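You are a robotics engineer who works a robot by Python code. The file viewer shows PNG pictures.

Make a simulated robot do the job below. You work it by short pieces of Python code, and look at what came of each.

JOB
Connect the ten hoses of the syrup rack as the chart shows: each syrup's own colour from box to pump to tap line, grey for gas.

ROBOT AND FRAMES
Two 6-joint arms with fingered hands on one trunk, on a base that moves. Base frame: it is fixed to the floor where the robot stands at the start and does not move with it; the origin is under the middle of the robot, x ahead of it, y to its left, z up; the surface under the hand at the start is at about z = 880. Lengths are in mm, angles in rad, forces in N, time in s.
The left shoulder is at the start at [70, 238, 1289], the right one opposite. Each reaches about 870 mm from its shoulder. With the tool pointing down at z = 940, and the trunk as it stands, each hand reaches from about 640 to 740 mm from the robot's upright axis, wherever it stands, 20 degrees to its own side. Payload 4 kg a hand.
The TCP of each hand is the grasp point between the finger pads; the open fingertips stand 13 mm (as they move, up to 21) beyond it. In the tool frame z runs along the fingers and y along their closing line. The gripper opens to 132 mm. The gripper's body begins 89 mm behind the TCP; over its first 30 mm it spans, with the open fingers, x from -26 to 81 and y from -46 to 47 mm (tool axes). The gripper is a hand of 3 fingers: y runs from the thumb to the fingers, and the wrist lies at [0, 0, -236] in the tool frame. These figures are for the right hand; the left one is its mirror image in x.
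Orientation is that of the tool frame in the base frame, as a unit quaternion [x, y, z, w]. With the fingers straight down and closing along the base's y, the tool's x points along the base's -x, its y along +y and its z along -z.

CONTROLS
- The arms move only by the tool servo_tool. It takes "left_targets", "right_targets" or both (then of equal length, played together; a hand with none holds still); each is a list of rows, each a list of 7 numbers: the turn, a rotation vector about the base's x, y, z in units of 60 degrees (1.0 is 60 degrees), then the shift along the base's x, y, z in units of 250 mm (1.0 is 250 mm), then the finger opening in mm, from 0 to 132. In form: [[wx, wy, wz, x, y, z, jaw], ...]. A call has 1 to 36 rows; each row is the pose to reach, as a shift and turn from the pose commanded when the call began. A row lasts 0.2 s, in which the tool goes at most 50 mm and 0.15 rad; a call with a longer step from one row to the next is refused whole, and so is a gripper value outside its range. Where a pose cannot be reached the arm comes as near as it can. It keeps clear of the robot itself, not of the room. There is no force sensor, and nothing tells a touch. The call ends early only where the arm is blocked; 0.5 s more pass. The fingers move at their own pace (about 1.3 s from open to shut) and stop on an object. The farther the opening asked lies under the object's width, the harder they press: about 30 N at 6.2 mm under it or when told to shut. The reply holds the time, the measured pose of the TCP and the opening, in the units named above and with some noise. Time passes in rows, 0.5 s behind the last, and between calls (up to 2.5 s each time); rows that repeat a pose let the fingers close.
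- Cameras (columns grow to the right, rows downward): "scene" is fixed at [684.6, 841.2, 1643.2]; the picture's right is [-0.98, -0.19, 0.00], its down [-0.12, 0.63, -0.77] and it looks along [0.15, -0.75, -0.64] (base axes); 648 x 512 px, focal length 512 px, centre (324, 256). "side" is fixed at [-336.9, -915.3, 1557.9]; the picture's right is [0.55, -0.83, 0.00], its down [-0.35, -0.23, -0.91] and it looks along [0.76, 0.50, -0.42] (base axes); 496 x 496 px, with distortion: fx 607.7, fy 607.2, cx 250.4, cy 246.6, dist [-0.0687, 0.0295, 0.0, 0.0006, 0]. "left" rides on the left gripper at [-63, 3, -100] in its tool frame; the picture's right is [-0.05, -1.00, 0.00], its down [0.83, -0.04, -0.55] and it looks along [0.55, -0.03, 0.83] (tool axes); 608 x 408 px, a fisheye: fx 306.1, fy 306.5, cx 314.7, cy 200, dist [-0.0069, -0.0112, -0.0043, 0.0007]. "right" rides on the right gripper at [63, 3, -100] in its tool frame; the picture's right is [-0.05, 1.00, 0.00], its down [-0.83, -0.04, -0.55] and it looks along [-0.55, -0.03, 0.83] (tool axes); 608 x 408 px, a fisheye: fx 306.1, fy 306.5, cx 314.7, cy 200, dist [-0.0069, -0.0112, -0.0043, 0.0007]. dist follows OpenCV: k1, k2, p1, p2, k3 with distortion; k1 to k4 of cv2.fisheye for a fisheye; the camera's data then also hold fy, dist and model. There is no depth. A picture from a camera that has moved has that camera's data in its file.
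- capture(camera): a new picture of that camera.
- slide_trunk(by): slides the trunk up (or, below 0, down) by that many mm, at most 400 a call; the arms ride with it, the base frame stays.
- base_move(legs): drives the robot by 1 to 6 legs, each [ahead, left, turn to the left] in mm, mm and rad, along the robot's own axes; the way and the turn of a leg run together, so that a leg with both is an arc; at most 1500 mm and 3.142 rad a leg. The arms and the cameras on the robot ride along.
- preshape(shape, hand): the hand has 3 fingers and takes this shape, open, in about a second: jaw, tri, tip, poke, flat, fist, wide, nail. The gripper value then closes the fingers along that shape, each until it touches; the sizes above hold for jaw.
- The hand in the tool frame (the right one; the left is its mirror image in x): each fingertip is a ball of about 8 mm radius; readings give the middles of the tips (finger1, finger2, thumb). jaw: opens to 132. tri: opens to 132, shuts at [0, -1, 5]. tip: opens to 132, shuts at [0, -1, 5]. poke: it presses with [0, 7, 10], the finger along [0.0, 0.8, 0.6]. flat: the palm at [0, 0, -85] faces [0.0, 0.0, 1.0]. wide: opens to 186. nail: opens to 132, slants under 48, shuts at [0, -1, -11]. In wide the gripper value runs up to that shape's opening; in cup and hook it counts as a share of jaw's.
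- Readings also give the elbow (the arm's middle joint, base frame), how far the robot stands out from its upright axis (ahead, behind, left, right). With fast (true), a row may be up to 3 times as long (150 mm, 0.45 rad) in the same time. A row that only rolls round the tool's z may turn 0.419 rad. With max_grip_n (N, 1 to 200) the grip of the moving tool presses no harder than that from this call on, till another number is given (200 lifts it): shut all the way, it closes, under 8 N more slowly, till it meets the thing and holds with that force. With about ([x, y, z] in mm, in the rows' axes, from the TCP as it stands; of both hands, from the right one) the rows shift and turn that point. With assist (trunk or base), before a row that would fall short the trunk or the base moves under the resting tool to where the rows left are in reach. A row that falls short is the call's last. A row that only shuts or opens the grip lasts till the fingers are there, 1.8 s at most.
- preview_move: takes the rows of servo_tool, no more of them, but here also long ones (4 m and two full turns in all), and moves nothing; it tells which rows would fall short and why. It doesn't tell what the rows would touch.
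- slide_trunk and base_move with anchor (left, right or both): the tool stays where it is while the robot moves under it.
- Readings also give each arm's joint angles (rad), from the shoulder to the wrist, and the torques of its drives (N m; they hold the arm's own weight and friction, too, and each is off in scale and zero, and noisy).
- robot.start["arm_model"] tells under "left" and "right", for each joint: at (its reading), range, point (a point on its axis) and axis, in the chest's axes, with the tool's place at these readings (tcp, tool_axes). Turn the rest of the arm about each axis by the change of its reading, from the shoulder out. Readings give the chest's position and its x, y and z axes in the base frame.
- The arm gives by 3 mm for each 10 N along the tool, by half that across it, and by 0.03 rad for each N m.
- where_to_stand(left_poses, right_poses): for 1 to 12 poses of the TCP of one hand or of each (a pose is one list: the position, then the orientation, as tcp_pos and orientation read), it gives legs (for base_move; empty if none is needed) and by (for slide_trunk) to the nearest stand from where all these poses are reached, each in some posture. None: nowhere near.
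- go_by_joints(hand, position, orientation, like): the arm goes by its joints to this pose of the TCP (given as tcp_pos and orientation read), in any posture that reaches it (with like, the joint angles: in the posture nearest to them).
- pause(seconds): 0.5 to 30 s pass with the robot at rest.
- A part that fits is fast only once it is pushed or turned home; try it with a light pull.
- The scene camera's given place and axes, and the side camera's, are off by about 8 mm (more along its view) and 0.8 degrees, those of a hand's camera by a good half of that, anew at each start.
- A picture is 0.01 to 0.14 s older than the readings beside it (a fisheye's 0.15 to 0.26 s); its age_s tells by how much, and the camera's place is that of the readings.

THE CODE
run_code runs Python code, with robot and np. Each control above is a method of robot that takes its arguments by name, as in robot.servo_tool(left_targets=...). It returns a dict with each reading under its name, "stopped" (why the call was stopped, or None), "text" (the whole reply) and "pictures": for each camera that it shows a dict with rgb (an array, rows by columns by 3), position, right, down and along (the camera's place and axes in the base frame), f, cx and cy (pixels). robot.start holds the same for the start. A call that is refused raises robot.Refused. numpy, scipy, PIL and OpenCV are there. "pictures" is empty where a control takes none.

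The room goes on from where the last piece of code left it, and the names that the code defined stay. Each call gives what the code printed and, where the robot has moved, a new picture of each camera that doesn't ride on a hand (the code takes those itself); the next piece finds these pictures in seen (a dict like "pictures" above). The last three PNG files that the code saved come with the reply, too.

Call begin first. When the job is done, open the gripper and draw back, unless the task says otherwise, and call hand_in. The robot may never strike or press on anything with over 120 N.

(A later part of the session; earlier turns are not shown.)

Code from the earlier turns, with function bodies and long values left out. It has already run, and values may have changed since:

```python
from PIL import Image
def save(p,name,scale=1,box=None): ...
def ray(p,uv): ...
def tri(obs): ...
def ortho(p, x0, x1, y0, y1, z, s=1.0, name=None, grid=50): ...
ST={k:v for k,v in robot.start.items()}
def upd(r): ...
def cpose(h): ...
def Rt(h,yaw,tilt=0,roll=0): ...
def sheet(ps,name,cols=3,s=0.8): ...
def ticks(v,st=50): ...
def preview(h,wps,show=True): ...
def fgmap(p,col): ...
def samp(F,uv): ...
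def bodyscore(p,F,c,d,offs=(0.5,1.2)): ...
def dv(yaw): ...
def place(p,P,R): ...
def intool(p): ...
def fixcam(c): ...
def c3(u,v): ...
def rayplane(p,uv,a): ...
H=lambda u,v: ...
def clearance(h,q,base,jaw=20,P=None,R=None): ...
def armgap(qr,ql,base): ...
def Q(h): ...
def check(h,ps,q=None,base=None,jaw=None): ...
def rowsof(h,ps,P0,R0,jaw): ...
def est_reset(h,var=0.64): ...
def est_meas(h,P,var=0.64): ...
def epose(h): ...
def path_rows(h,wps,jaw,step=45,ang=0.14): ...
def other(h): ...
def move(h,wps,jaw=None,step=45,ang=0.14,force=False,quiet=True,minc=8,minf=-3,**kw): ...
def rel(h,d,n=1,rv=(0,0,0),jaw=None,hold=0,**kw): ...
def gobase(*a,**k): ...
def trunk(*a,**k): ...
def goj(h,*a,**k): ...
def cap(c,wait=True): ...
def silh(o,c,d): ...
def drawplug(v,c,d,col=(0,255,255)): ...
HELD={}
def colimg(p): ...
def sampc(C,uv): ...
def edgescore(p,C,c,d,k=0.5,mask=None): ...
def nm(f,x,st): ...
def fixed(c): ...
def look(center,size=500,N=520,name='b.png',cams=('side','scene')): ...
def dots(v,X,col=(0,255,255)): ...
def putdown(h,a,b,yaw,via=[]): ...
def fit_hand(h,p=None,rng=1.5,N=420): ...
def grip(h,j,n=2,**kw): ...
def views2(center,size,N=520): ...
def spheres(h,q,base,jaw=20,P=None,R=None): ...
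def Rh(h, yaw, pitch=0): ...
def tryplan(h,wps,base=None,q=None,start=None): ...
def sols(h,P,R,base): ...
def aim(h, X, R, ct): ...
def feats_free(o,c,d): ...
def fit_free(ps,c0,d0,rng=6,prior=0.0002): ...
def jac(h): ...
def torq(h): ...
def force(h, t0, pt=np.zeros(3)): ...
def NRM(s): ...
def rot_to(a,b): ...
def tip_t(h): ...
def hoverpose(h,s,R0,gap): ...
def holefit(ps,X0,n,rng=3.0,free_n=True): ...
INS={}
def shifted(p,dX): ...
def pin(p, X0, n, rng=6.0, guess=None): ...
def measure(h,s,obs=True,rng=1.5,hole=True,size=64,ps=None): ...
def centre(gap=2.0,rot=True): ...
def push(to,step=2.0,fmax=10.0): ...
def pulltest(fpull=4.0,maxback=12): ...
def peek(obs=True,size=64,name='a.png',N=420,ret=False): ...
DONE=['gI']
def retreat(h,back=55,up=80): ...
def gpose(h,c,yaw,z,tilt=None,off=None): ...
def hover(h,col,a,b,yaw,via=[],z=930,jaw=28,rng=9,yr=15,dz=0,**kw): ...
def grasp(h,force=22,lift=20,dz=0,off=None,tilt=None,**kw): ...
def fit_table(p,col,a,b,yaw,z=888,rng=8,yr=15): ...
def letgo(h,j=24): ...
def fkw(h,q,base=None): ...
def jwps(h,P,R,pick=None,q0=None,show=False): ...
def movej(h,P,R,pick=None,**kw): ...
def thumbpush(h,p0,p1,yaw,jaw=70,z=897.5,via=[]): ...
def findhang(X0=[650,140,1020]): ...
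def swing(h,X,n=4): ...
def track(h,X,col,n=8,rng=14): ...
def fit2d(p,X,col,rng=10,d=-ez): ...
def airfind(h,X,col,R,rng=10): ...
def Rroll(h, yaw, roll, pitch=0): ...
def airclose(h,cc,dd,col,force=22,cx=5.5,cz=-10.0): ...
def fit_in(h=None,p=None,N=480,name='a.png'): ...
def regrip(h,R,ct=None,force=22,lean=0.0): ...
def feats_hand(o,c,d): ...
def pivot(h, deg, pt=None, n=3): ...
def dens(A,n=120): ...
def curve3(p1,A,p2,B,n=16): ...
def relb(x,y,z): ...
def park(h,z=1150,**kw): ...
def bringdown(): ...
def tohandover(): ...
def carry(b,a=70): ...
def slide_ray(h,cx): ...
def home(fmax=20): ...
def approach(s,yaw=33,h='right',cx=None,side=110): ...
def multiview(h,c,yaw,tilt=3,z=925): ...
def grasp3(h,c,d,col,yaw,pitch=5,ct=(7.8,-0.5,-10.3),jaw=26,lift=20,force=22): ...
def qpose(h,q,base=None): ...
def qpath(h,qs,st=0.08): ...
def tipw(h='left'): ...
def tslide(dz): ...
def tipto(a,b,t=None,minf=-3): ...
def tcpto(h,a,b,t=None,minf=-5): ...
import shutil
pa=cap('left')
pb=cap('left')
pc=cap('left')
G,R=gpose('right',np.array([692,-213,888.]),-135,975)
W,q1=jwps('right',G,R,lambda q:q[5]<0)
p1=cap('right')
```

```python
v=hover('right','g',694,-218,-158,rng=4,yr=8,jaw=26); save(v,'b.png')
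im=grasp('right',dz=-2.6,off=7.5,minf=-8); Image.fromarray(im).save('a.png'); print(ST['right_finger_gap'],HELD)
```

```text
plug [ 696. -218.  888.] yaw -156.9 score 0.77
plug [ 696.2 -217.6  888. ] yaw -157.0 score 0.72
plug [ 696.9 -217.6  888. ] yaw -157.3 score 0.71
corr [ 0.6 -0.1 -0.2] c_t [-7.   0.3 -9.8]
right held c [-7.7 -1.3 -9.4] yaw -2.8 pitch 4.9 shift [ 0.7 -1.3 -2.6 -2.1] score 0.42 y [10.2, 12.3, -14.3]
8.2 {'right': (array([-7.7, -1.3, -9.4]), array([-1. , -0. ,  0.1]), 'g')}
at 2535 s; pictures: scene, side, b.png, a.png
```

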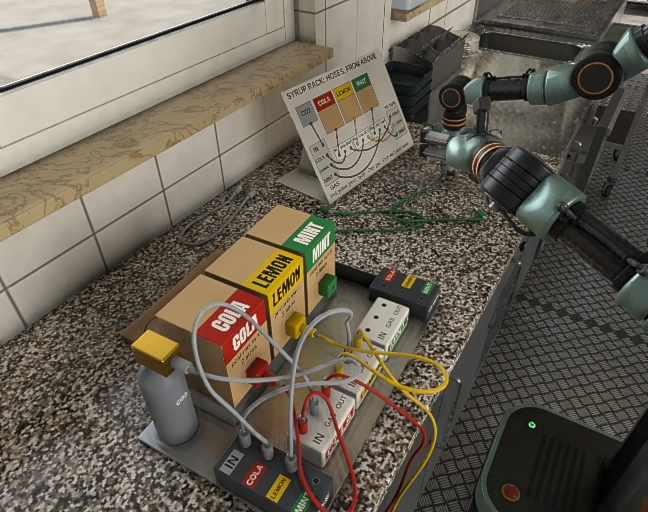

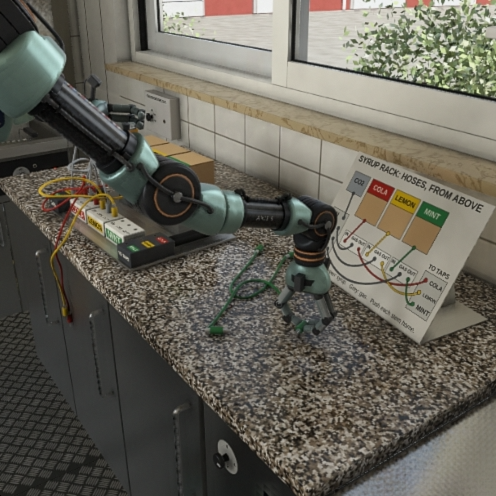

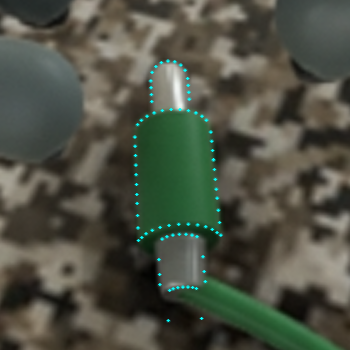

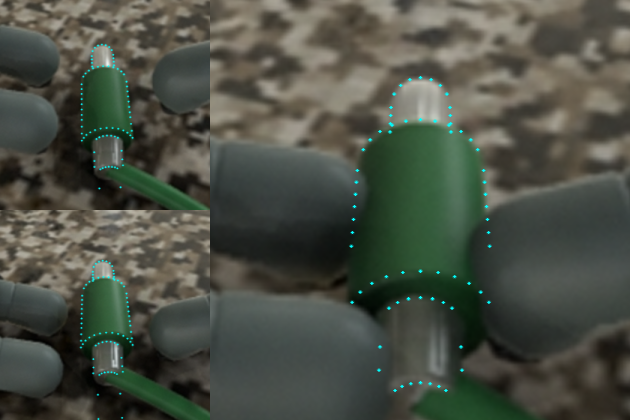

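```python
LW=[((690,-200,960),Rt('right',-120,3)),((680,-175,1020),Rt('right',-70,5)),((680,-160,1075),Rt('right',-20,18)),((680,-125,1150),Rt('right',12,52)),((680,-70,1230),Rt('right',28,78)),((680,-30,1330),Rt('right',38,90)),((680,30,1500),Rt('right',58,92))]
tryplan('right',LW)
move('right',LW[:4],step=20,ang=0.1); print(ST['right_finger_gap']); pa=fixed('side')
move('right',LW[4:],step=20,ang=0.1); print(ST['right_finger_gap']); pb=fixed('side')
sheet([pa,pb],'b.png',2,1.2)
```

```text
right margin 0.22 jump 0.17 [0.51, 0.04, 0.0, 2.16, 1.11, -1.28, -1.97] [(107.0, 'counter', 'cam'), (32.5, 'counter', 'finger')]
8.1
7.9
at 2549 s; pictures: scene, side, b.png
```

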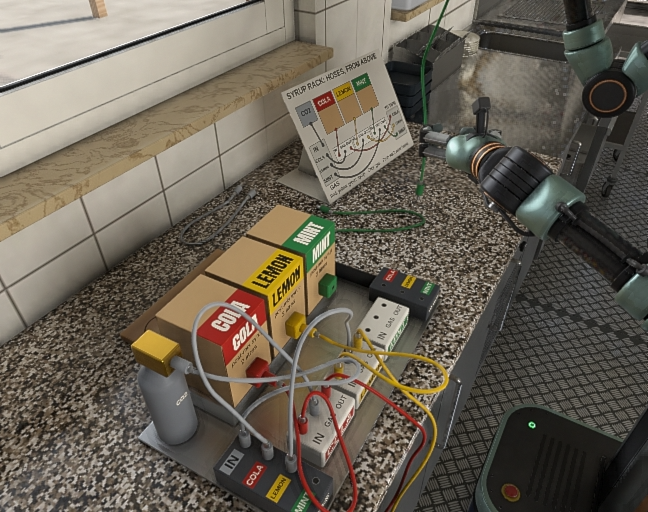

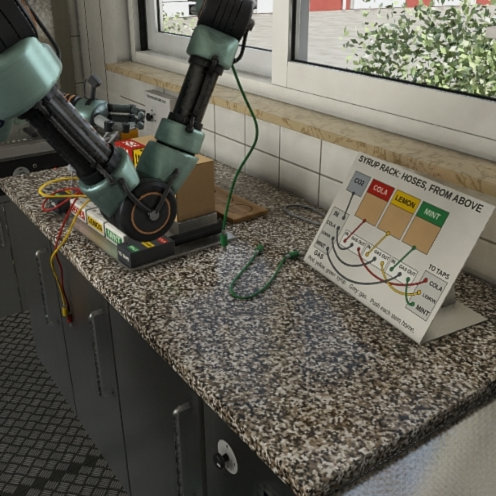

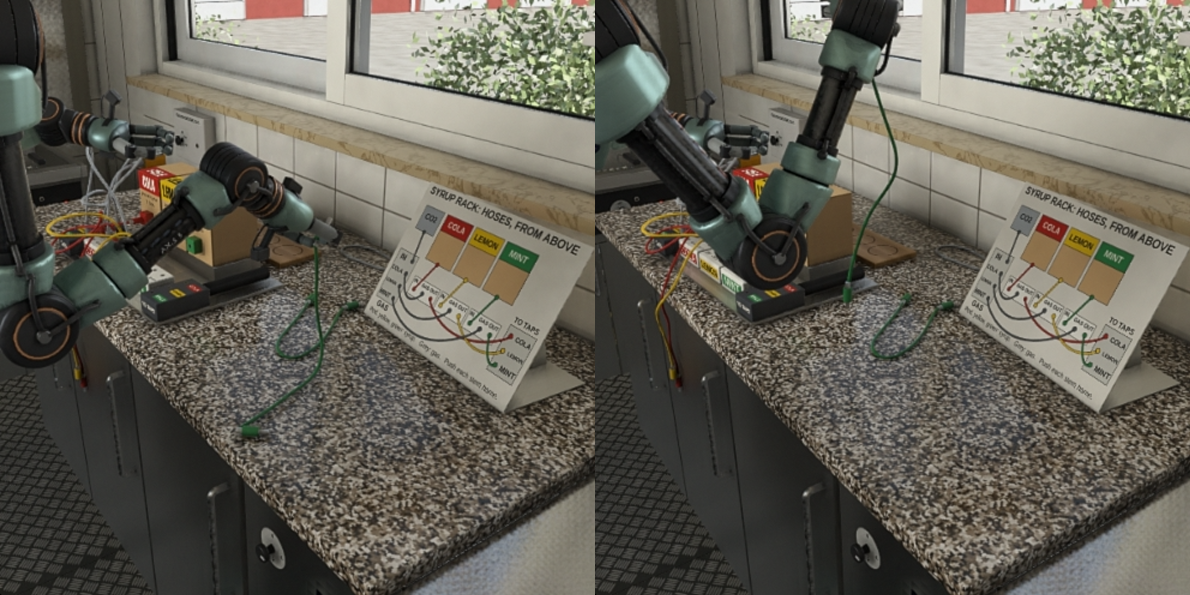

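```python
gobase(110,150,0,anchor='right')
move('right',[((650,140,1530),Rt('right',70,92))],step=12,ang=0.05)
move('left',[((560,260,1040),Rh('left',-55,5))],jaw=30)
upd(robot.pause(seconds=30)); upd(robot.pause(seconds=8)); FV=findhang()
```

```text
base [115.8 142.3] 0.004 1488
at 2600 s; pictures: scene, side, a.png
```

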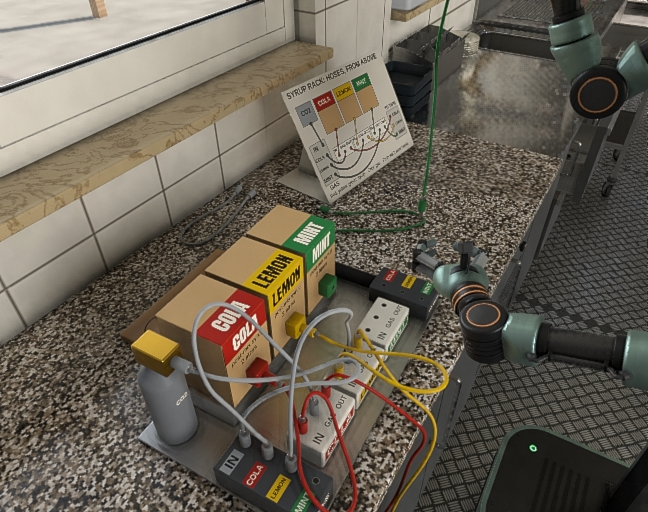

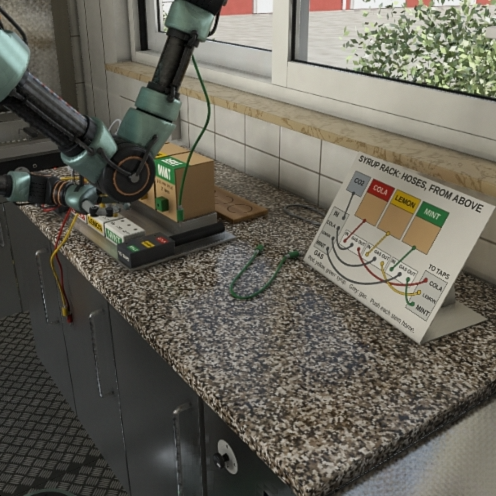

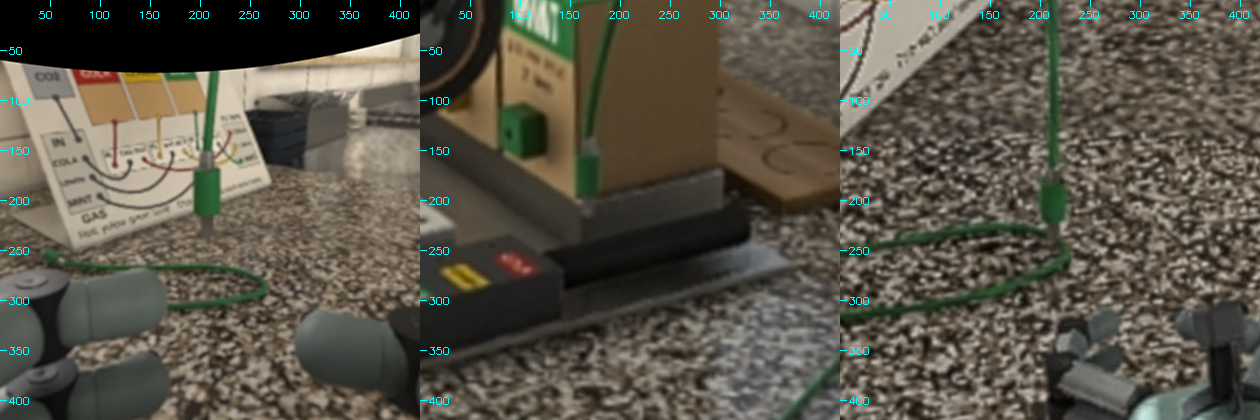

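```python
def hangpos(FV,u0,u1,u2):
    X2,e2=tri([(FV[1],u1),(FV[2],u2)]); X=X2+[6,-10,-3]; v=ray(FV[0],u0); X_=FV[0]['position']+v*((X-FV[0]['position'])@v); print(X,X_); return X_
X=hangpos(FV,(207,193),(167,177),(214,202))
cc,dd=airfind('left',X,'g',Rh('left',-55,5))
```

```text
[ 642.5  153.4 1036.7] [ 642.5  153.7 1035.8]
X [ 642.6  152.1 1038.8] [[0.2, -0.1], [0.8, 0.6], [1.0, -0.1], [0.1, -0.7], [-2.7, 0.4]] in tool [ 5.9 -1.8 -6.3]
at 2611 s; pictures: scene, side, a.png
```

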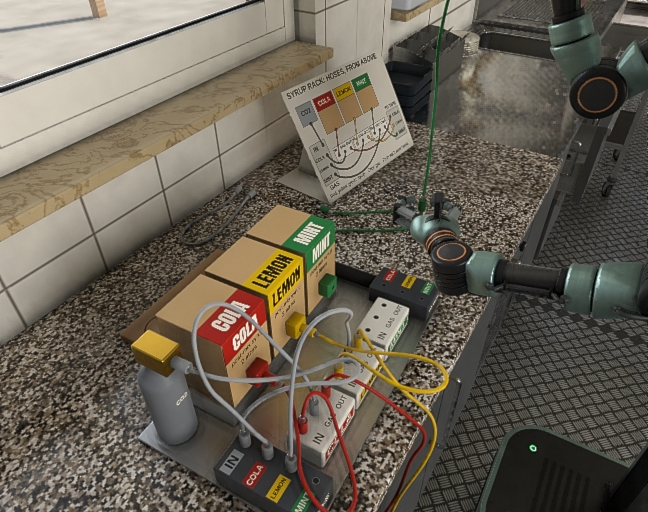

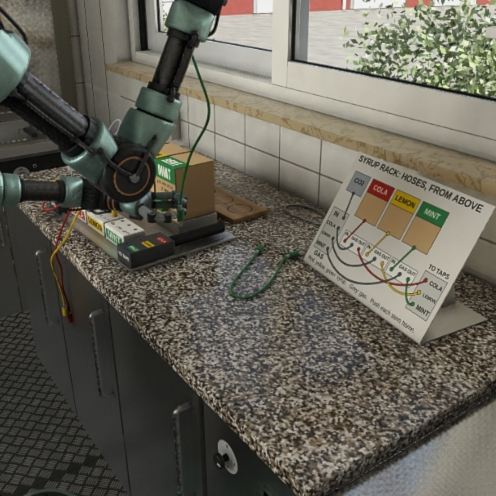

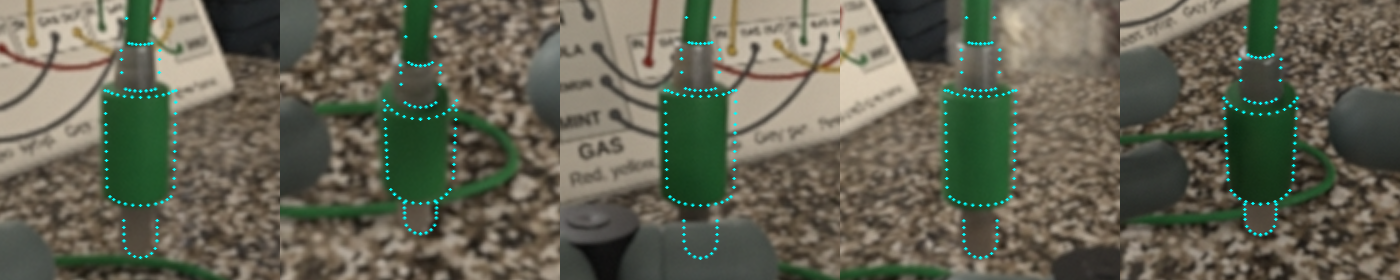

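```python
airclose('left',cc,dd,'g',cx=8.0,cz=-10.5); print(ST['left_finger_gap'])
shutil.copy('b.png','c.png')
if ST['left_finger_gap']>5: bringdown()
print(ST['left_finger_gap'],ST['right_finger_gap'])
```

```text
left held c [  7.2  -1.4 -10.6] yaw -6.1 pitch 4.5 shift [-0.7 -0.4  6.1  0.4] score 0.42 y [11.8, 13.6, -14.7]
left held c [  7.9  -1.1 -10.4] yaw -5.7 pitch 5.8 shift [ 0.7 -0.3 -0.4 -1.3] score 0.41 y [10.8, 11.7, -13.0]
8.9
left held c [  8.1  -1.  -10.2] yaw -5.5 pitch 6.8 shift [ 0.2 -0.  -0.2 -1. ] score 0.45 y [11.7, 11.7, -13.0]
right held c [-6.6 -1.  -9.2] yaw -0.8 pitch 7.5 shift [-1.1  0.   2.  -2.6] score 0.45 y [8.6, 12.3, -14.3]
8.8 7.8
at 2629 s; pictures: scene, side, c.png, a.png, b.png
```

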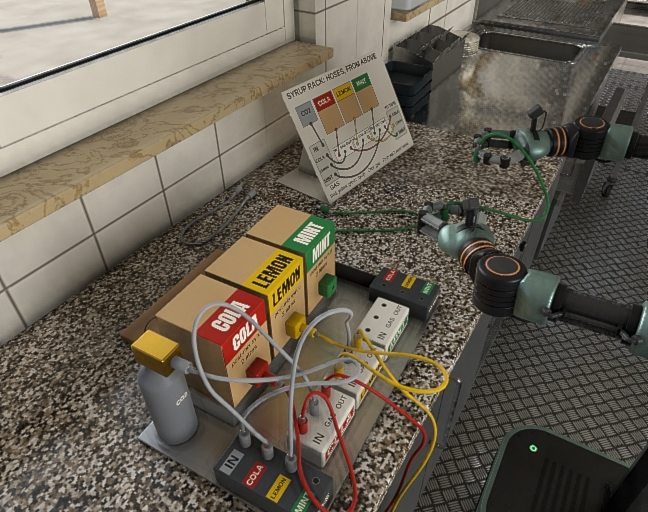

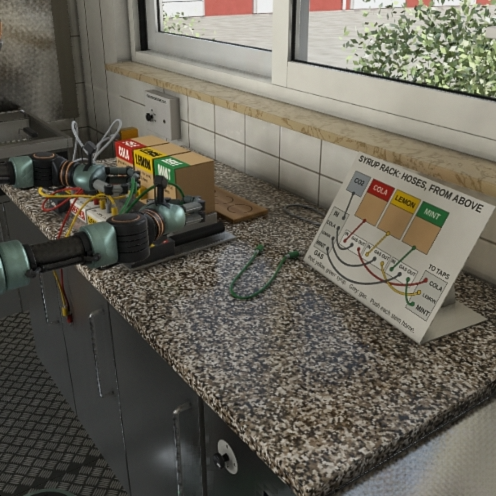

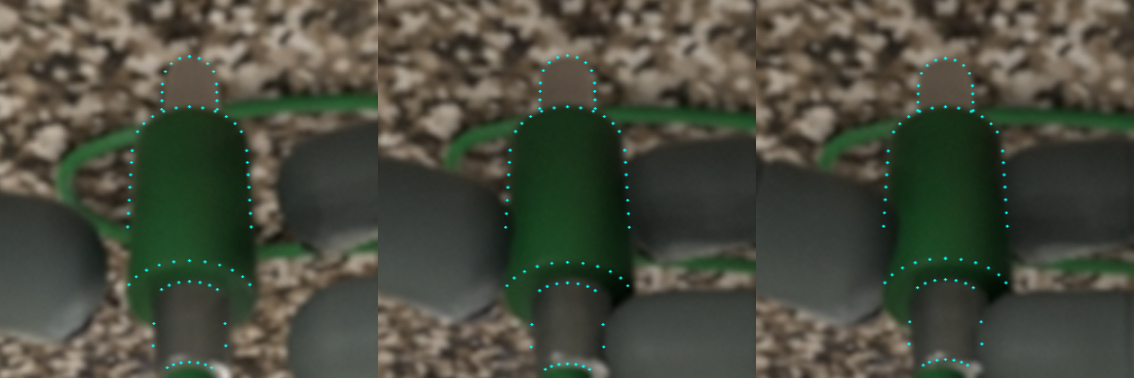

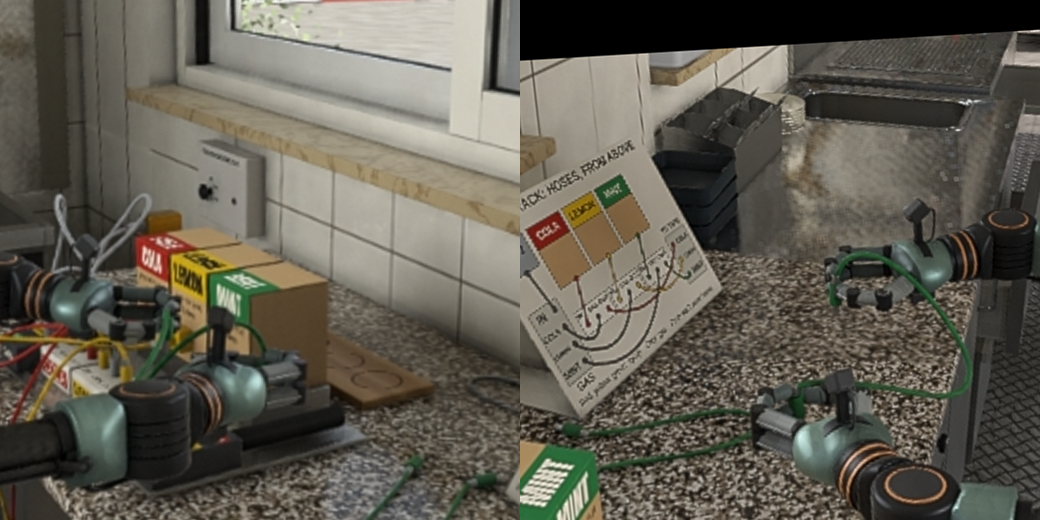

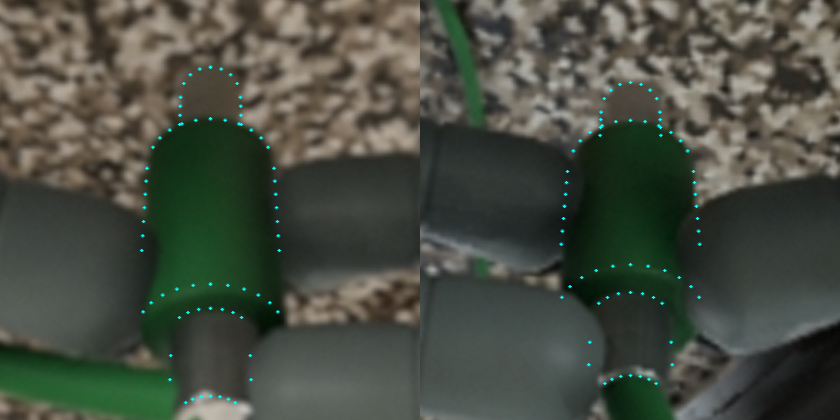

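```python
move('left',[((515,215,1190),Rh('left',-52,5))],step=20); move('right',[((545,-60,1090),Rh('right',40,5))],step=20)
gobase(65,420,0)
sheet(views2((560,400,1080),620,620),'a.png',2,1); sheet([cap('left'),cap('right')],'b.png',2,1); print(cpose('left')[0],cpose('right')[0])
```

```text
base [ 63.1 416.7] -0.008 1487
[ 467.3  485.3 1188.8] [ 496.1  211.6 1090.1]
at 2637 s; pictures: scene, side, a.png, b.png
```

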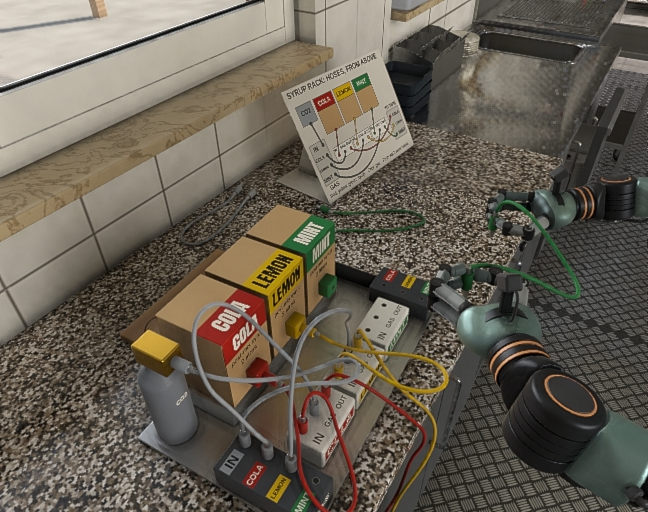

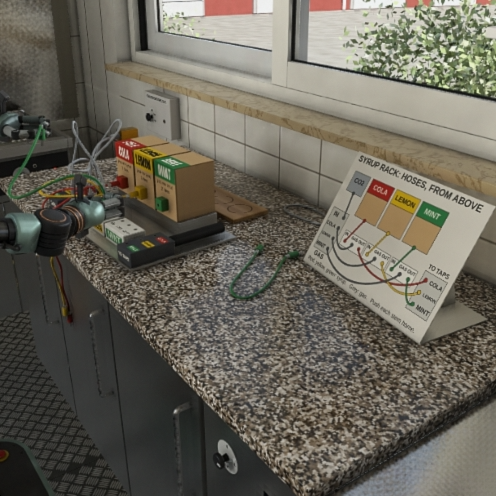

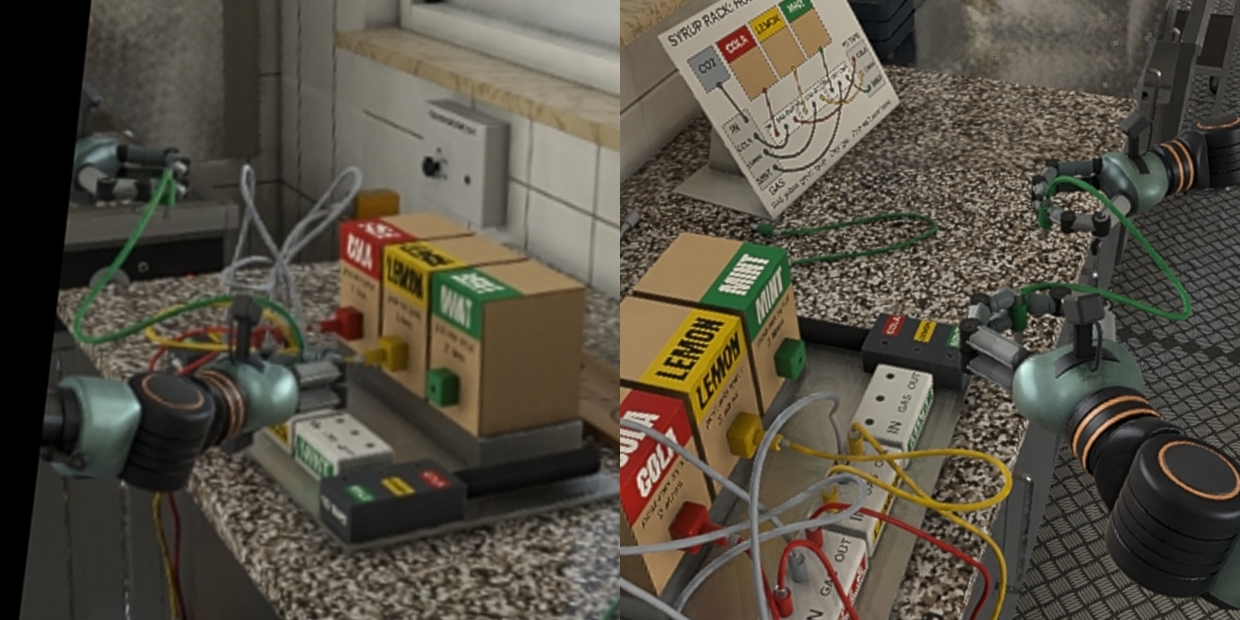

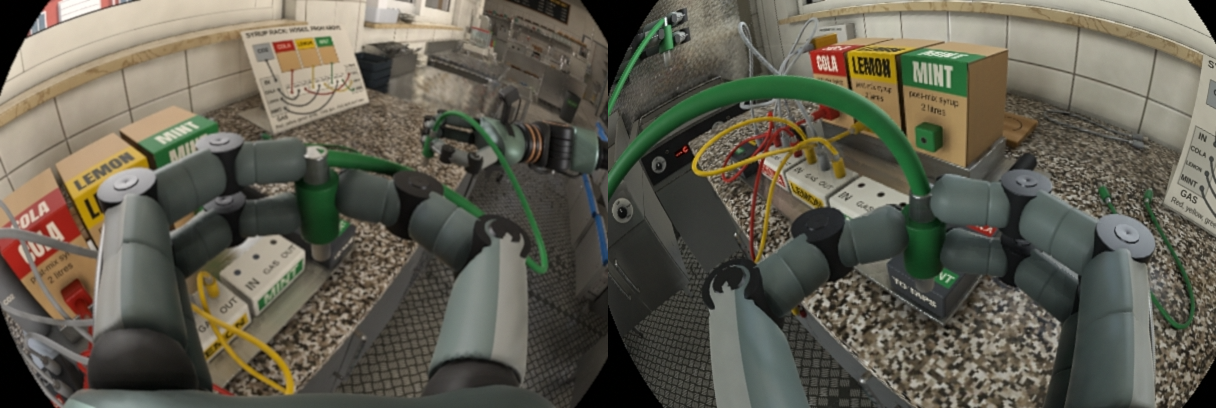

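```python
move('right',[((545,185,1050),Rh('right',38,5))],step=20)
gobase(70,522,0)
move('left',[((495,572,1180),Rh('left',-58,5))],step=20)
move('right',[((590,300,1000),Rh('right',35,5))],step=20)
fit_hand('right'); slide_ray('right',-7.7)
approach('mI',yaw=33,cx=-7.7)
```

```text
base [ 68.2 524.5] 0.0 1488
right held c [-6.3 -1.1 -9.2] yaw -0.7 pitch 7.9 shift [-0.3 -0.1  0.1 -0.5] score 0.43 y [8.8, 12.3, -14.3]
c_t [-7.7 -1.2 -7.4]
[632.4 432.9 982.1] [ 83.1  53.8 -13.8]
right held c [-8.  -1.1 -7.5] yaw -1.2 pitch 6.9 shift [ 0.3  0.2 -0.5  1.1] score 0.4 y [8.8, 12.3, -14.3]
c_t [-7.7 -1.1 -7.9]
pins [([1.0, -0.6, 0.3], np.float64(1.03))]
tip-hole [-0.2 -0.9 12.5] axis err deg [-0.9 -0.3  0. ] c_t [-7.7 -1.1 -7.9] d_t [-99.3  -2.   11.9]
at 2650 s; pictures: scene, side, a.png, b.png
```

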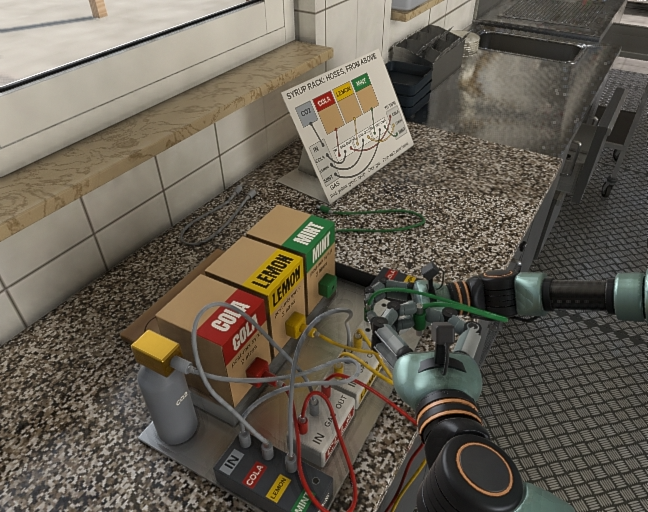

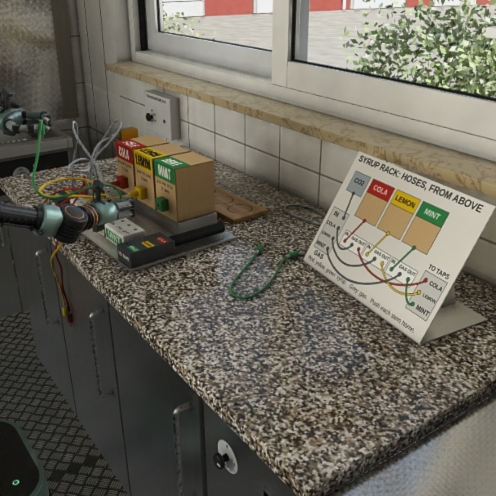

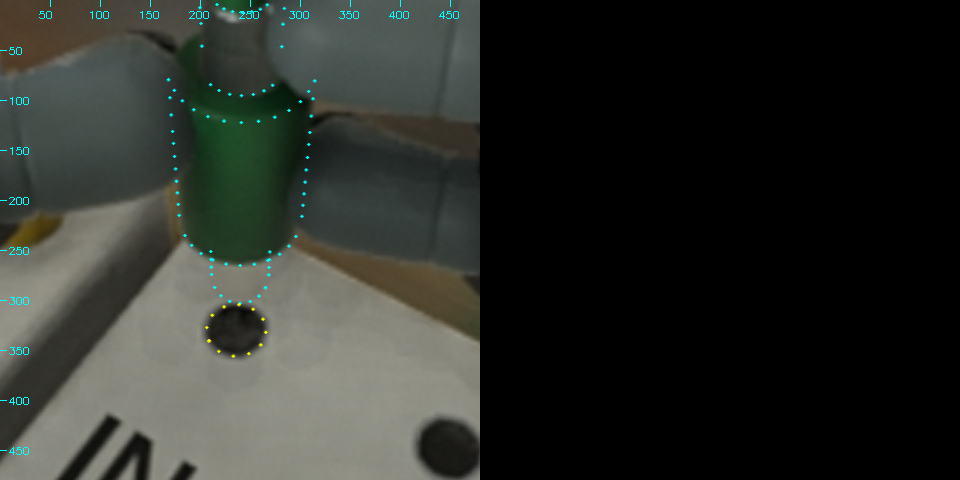

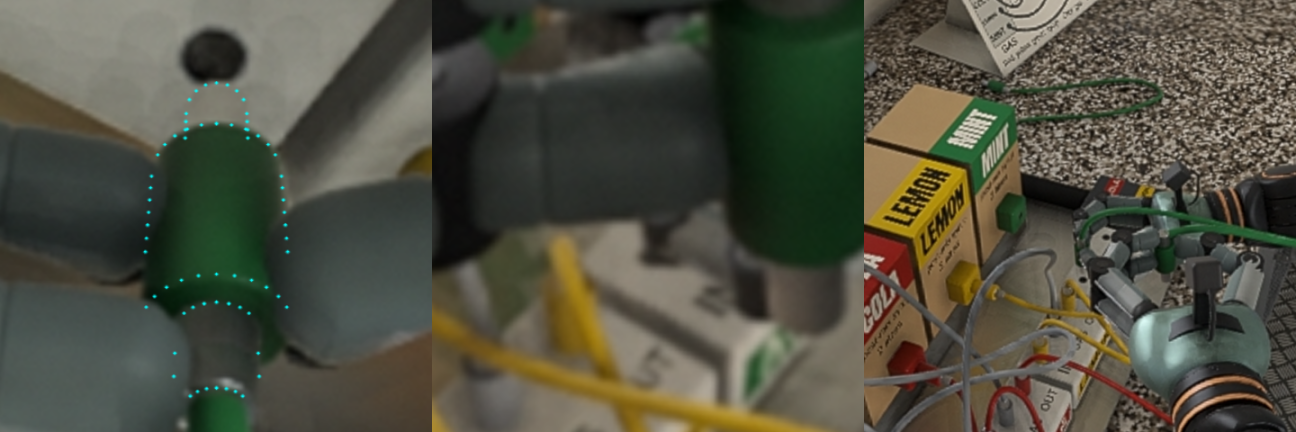

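```python
centre(3); push(12,1.5,7); v=fit_in()
```

```text
-1.5/-1.4 F-0.8 lat[-1, -1, 0] | 0.0/0.4 F-0.1 lat[1, 0, 0] | 1.5/1.4 F-0.3 lat[0, -1, 0] | 3.0/2.7 F0.8 lat[0, 1, 0] | 4.5/3.6 F1.1 lat[-2, 0, 0] | 6.0/5.3 F4.0 lat[0, 0, 0] | 7.5/6.3 F3.0 lat[0, 1, 0] | 9.0/7.9 F3.1 lat[0, 1, 0] | 10.5/8.8 F4.6 lat[0, 1, 0] | 12.0/9.3 F6.2 lat[1, 1, 0]
depth 8.6 lean away -0.9 left 0.9 off -0.1 -0.3 score 0.46 c_t [-6.4 -0.9 -8.9] d_t [-99.   -1.   13.9]
at 2657 s; pictures: scene, side, a.png
```

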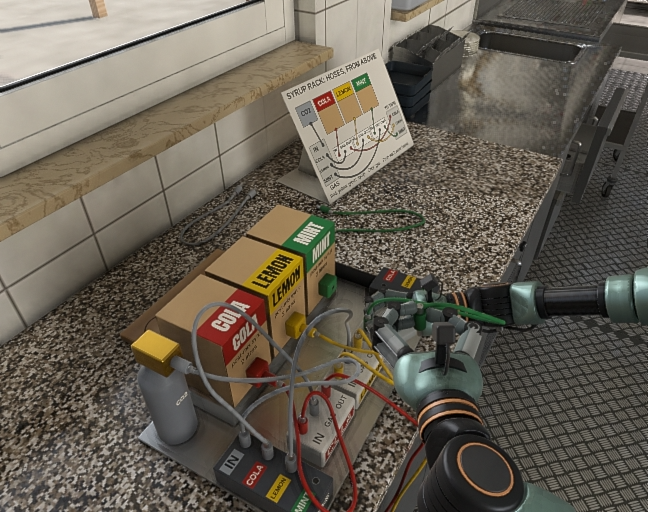

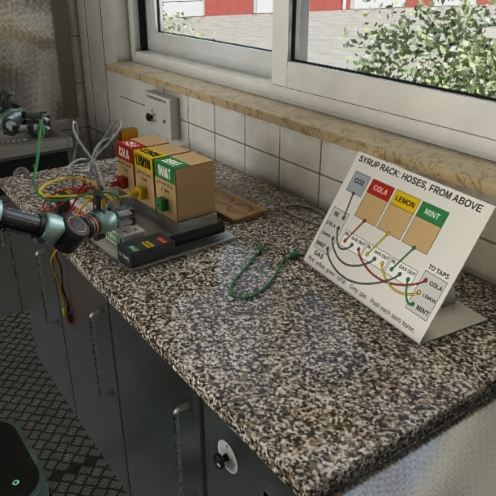

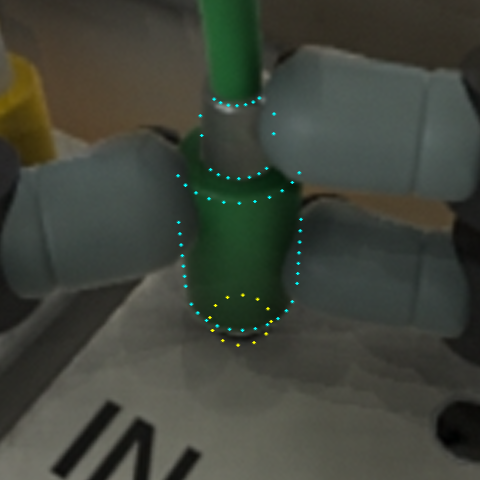

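```python
rel('right',[0,0,2.0]); regrip('right',Rh('right',33,6),ct=(-8.5,-1,-10)); shutil.copy('a.png','b.png')
c_,d_,_=HELD['right']
if INS['depth']>6.5 and ST['right_finger_gap']>6: home()
```

```text
depth 8.8 lean away -1.9 left 0.2 off -0.1 -0.5 score 0.54 c_t [-6.2 -0.4 -8.8] d_t [-98.7  -1.9  15.7]
depth 9.8 lean away -1.5 left 0.4 off -0.1 -0.4 score 0.54 c_t [ -9.3  -1.  -10.6] d_t [-99.2   0.6  12.7]
depth 10.8 lean away -2.4 left 1.2 off 0.0 -0.3 score 0.49 c_t [-10.3  -1.4 -10.8] d_t [-98.9   2.   14.4]
11.0/9.7 F4.6 lat[1, 2, 0] | 12.5/9.7 F5.8 lat[1, 1, 0] | 14.0/10.1 F7.1 lat[1, 0, 0] | 15.5/11.0 F9.4 lat[2, 1, 0] | 17.0/11.1 F9.7 lat[1, 2, 0] | 18.5/12.1 F11.9 lat[2, 1, 0] | 20.0/12.4 F12.5 lat[2, 0, 0] | 21.5/16.4 F10.3 lat[1, -1, 0] | 23.0/16.5 F12.3 lat[2, 2, 0] | 24.5/16.7 F16.1 lat[3, 3, 0] | 26.0/16.8 F17.2 lat[1, 2, 0] | 27.5/16.9 F19.3 lat[2, 2, 0] | 28.0/17.0 F21.8 lat[3, 2, 0]
depth 15.7 lean away -1.4 left 0.6 off 0.0 -0.2 score 0.51 c_t [ -8.2  -1.4 -12.5] d_t [-99.3   0.9  11.5]
pull 26.0/16.9 F18.1 | 24.0/16.7 F14.4 | 22.0/16.7 F10.8 | 20.0/16.5 F6.2 | 18.0/16.9 F1.9 | 17.0/16.9 F2.3 | 16.0/16.8 F0.4 | 15.0/16.2 F-1.6 | 14.0/15.9 F-3.5 | 13.0/15.1 F-4.9
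depth 15.3 lean away -3.5 left 0.3 off 0.2 -0.3 score 0.49 c_t [ -9.8  -1.3 -11.4] d_t [-98.6   0.5  16.4]
at 2675 s; pictures: scene, side, b.png, a.png
```

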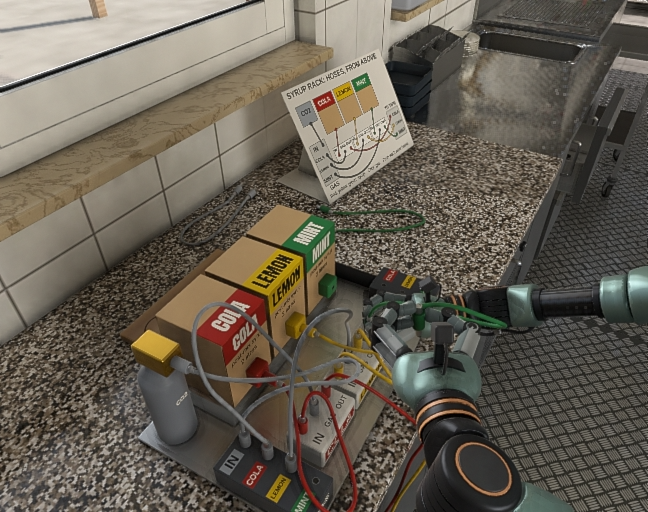

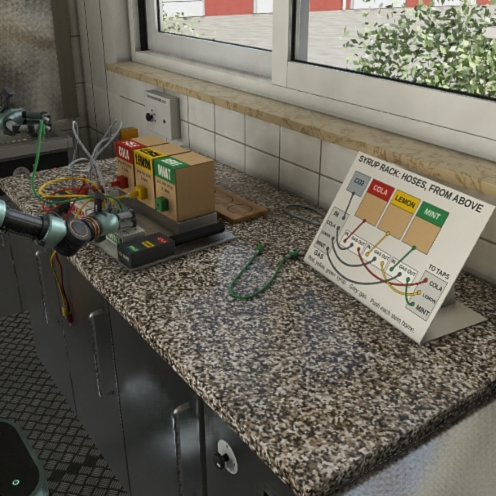

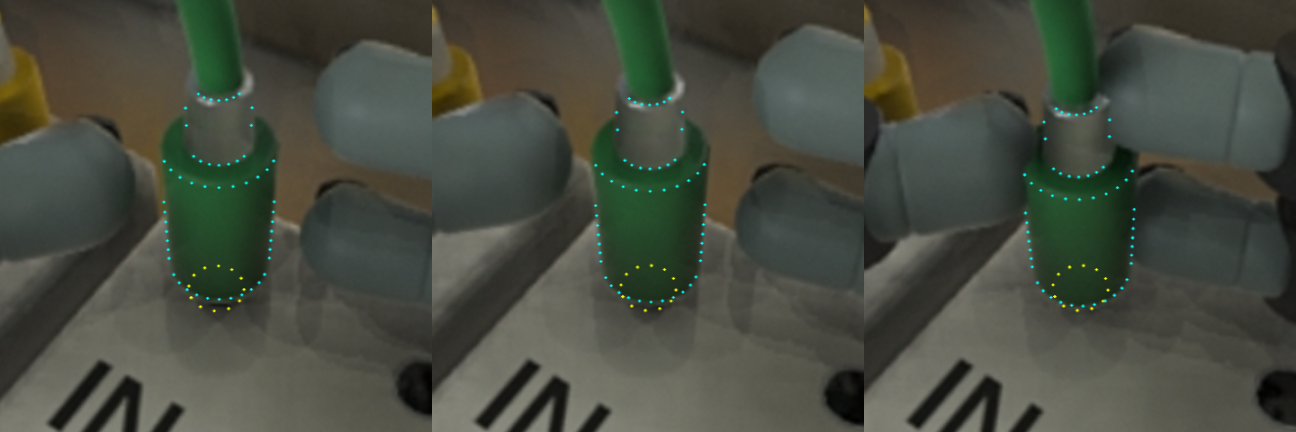

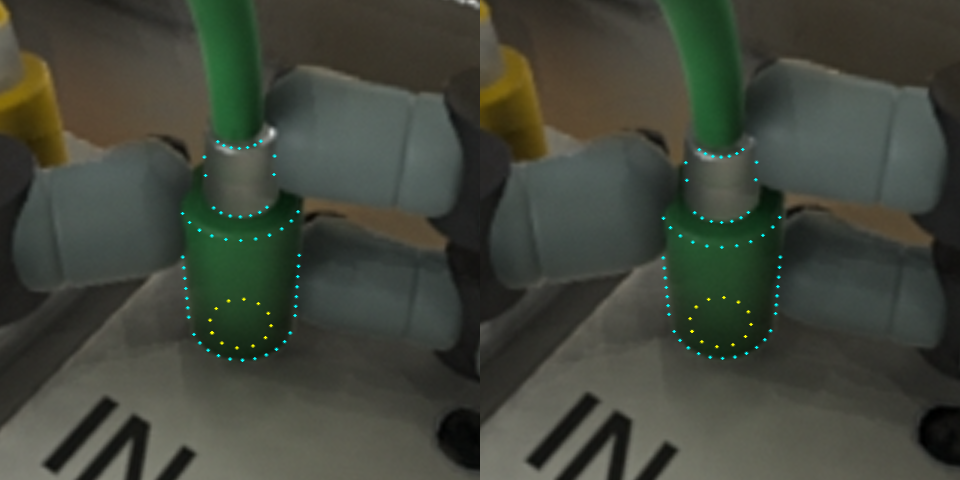

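```python
letgo('right',24); retreat('right',back=60,up=5); DONE.append('mI'); HELD.pop('right')
pa=cap('right')
move('right',[((570,290,1000),Rh('right',35,10)),((560,200,1090),Rh('right',35,10))],step=25)
sheet(views2((560,450,1070),560,620),'a.png',2,1); sheet([pa,cap('right'),cap('left')],'b.png',2,1)
```

```text
at 2685 s; pictures: scene, side, a.png, b.png
```

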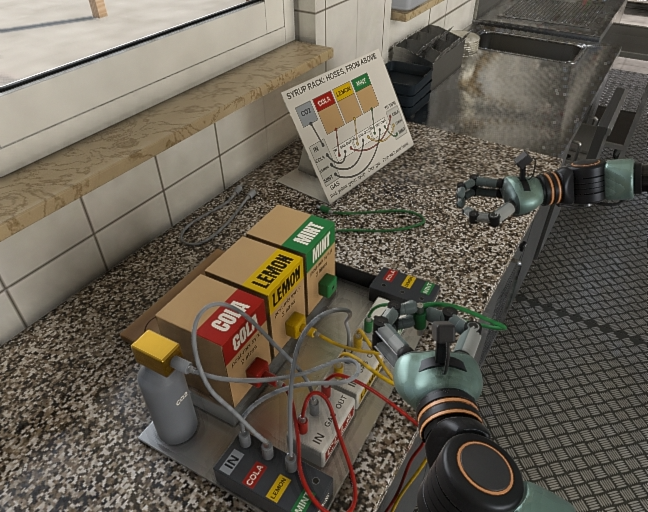

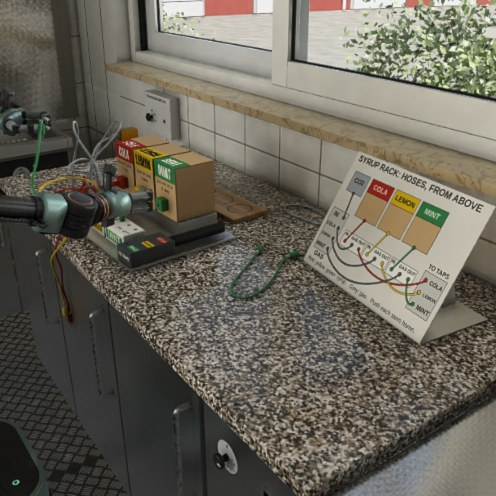

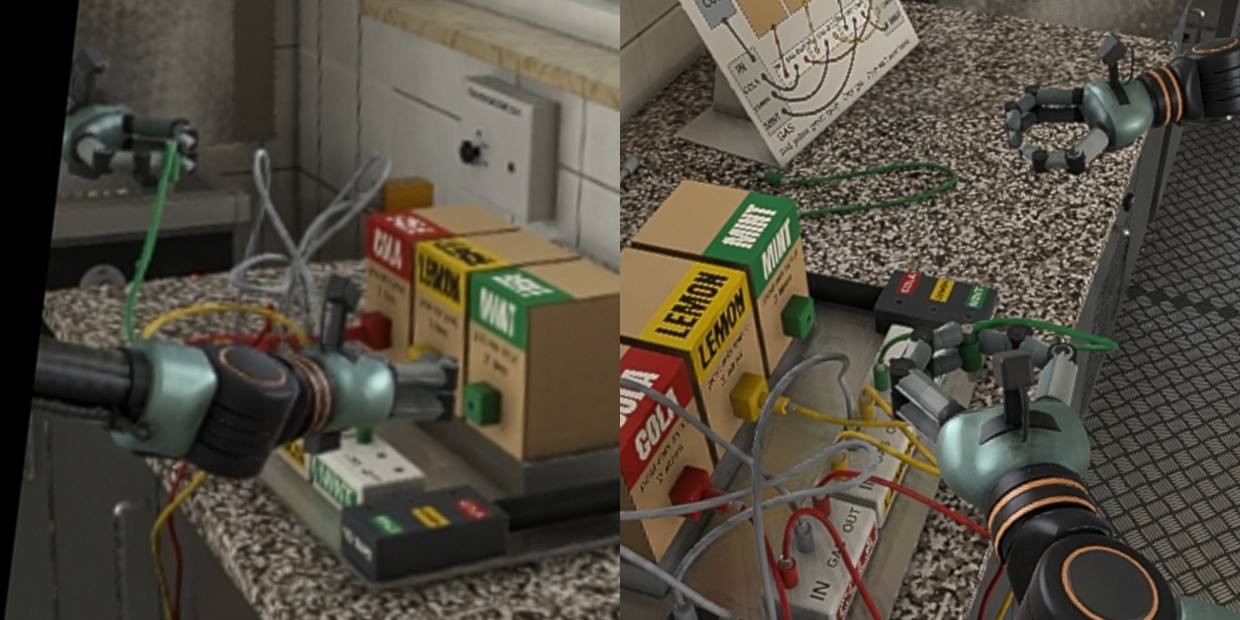

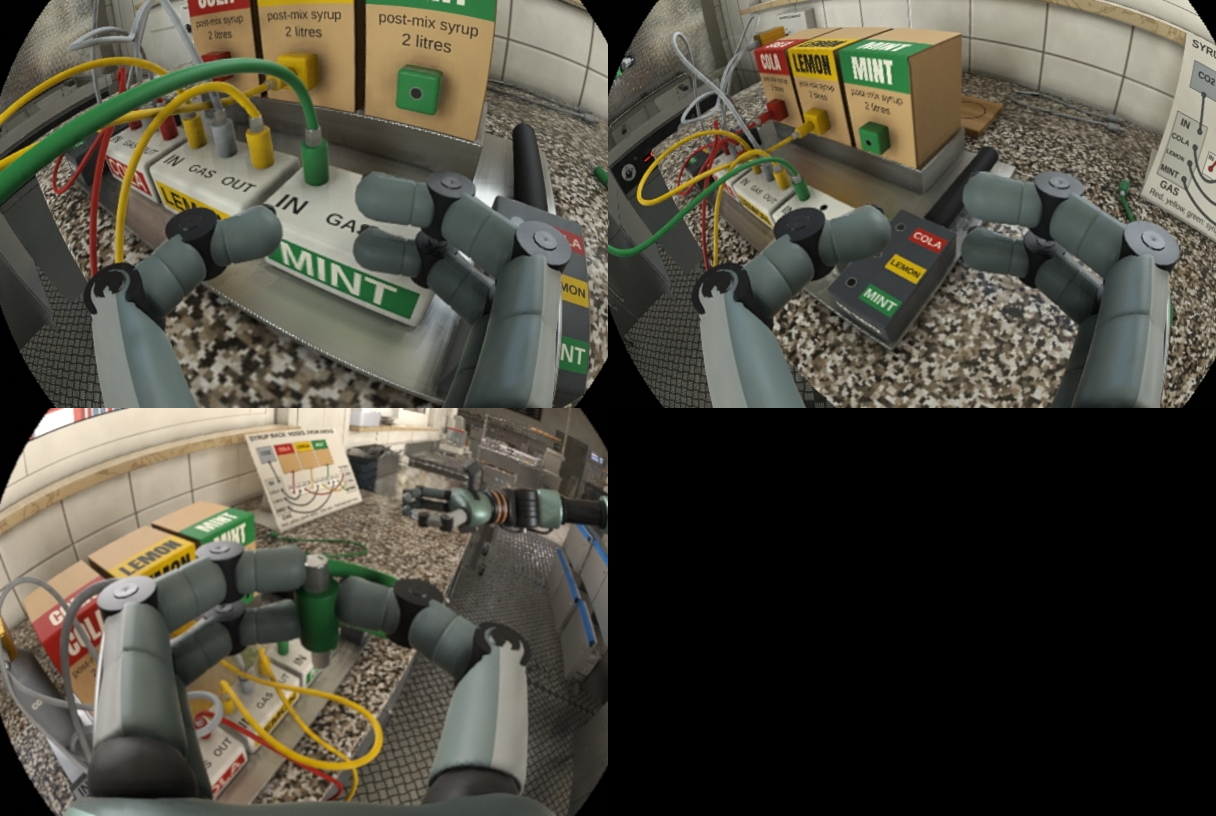

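```python
gobase(70,270,0)
L1=[((520,330,1190),Rroll('left',-50,-60,10)),((560,350,1180),Rroll('left',-35,-115,35))]
tryplan('left',L1); move('left',L1,step=20,ang=0.1); print(ST['left_finger_gap'])
sheet(views2((560,400,1070),560,620),'a.png',2,1); sheet([cap('left'),cap('right')],'b.png',2,1)
```

```text
base [ 76.6 271.1] -0.002 1488
left margin 0.02 jump 0.14 [-0.2, -0.38, 0.0, 2.31, 0.28, -1.39, -1.21] [(122.3, 'loops', 'hand'), (114.6, 'loops', 'finger')]
Traceback (most recent call last):
  File "code285", line 3, in <module>
    tryplan('left',L1); move('left',L1,step=20,ang=0.1); print(ST['left_finger_gap'])
                        ~~~~^^^^^^^^^^^^^^^^^^^^^^^^^^^
  File "code28", line 34, in move
    if 'every row is in reach' not in r: raise Exception(r['text'][:420])
                                         ^^^^^^^^^^^^^^^^^^^^^^^^^^^^^^^^
Exception: left hand would fall short: row 19, 20, 21 (row 19: the arm would meet the robot's body; short by 3.0 mm and 0.07 rad; the last pose is in reach with the trunk moved by -750.0 mm; with assist the robot looks for a place from which the rows are in reach)
left fingertips at the last pose, as now bent (base frame): [[629.0, 134.0, 1190.0], [650.0, 141.0, 1199.0], [640.0, 155.0, 1178.0]]
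at 2689 s; pictures: scene, side
```

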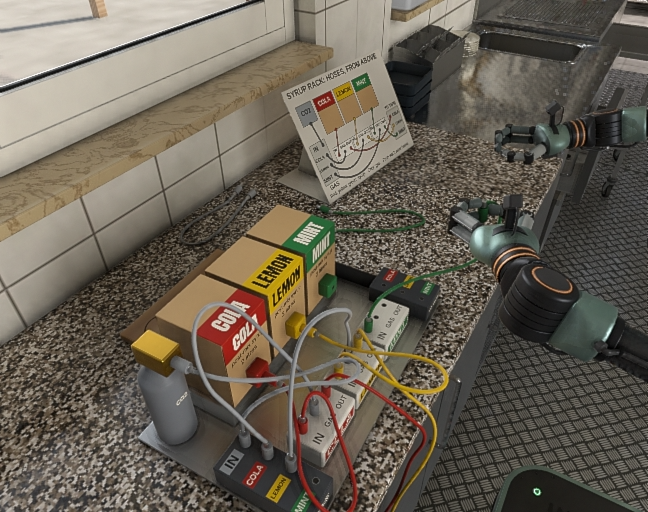

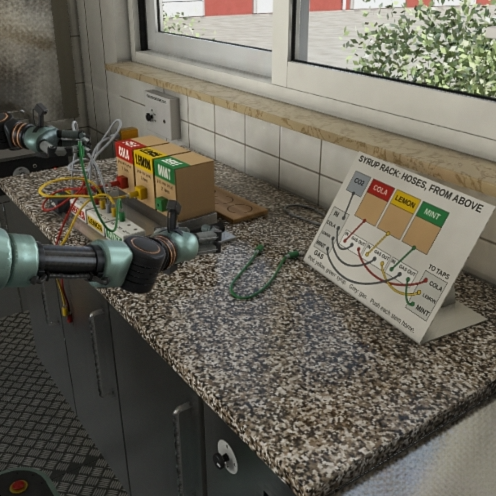

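```python
gobase(70,205,0,anchor='left')
L1=[((530,335,1190),Rroll('left',-50,-60,10)),((570,355,1180),Rroll('left',-35,-115,35))]
tryplan('left',L1); move('left',L1,step=20,ang=0.1); print(ST['left_finger_gap'])
sheet(views2((560,400,1070),560,620),'a.png',2,1); sheet([cap('left'),cap('right')],'b.png',2,1)
```

```text
base [ 65.6 204.5] 0.005 1488
left margin 0.26 jump 0.11 [-0.11, 0.15, 0.0, 2.25, 0.6, -1.27, -0.88] [(111.8, 'loops', 'hand'), (105.0, 'loops', 'finger')]
8.6
at 2701 s; pictures: scene, side, a.png, b.png
```

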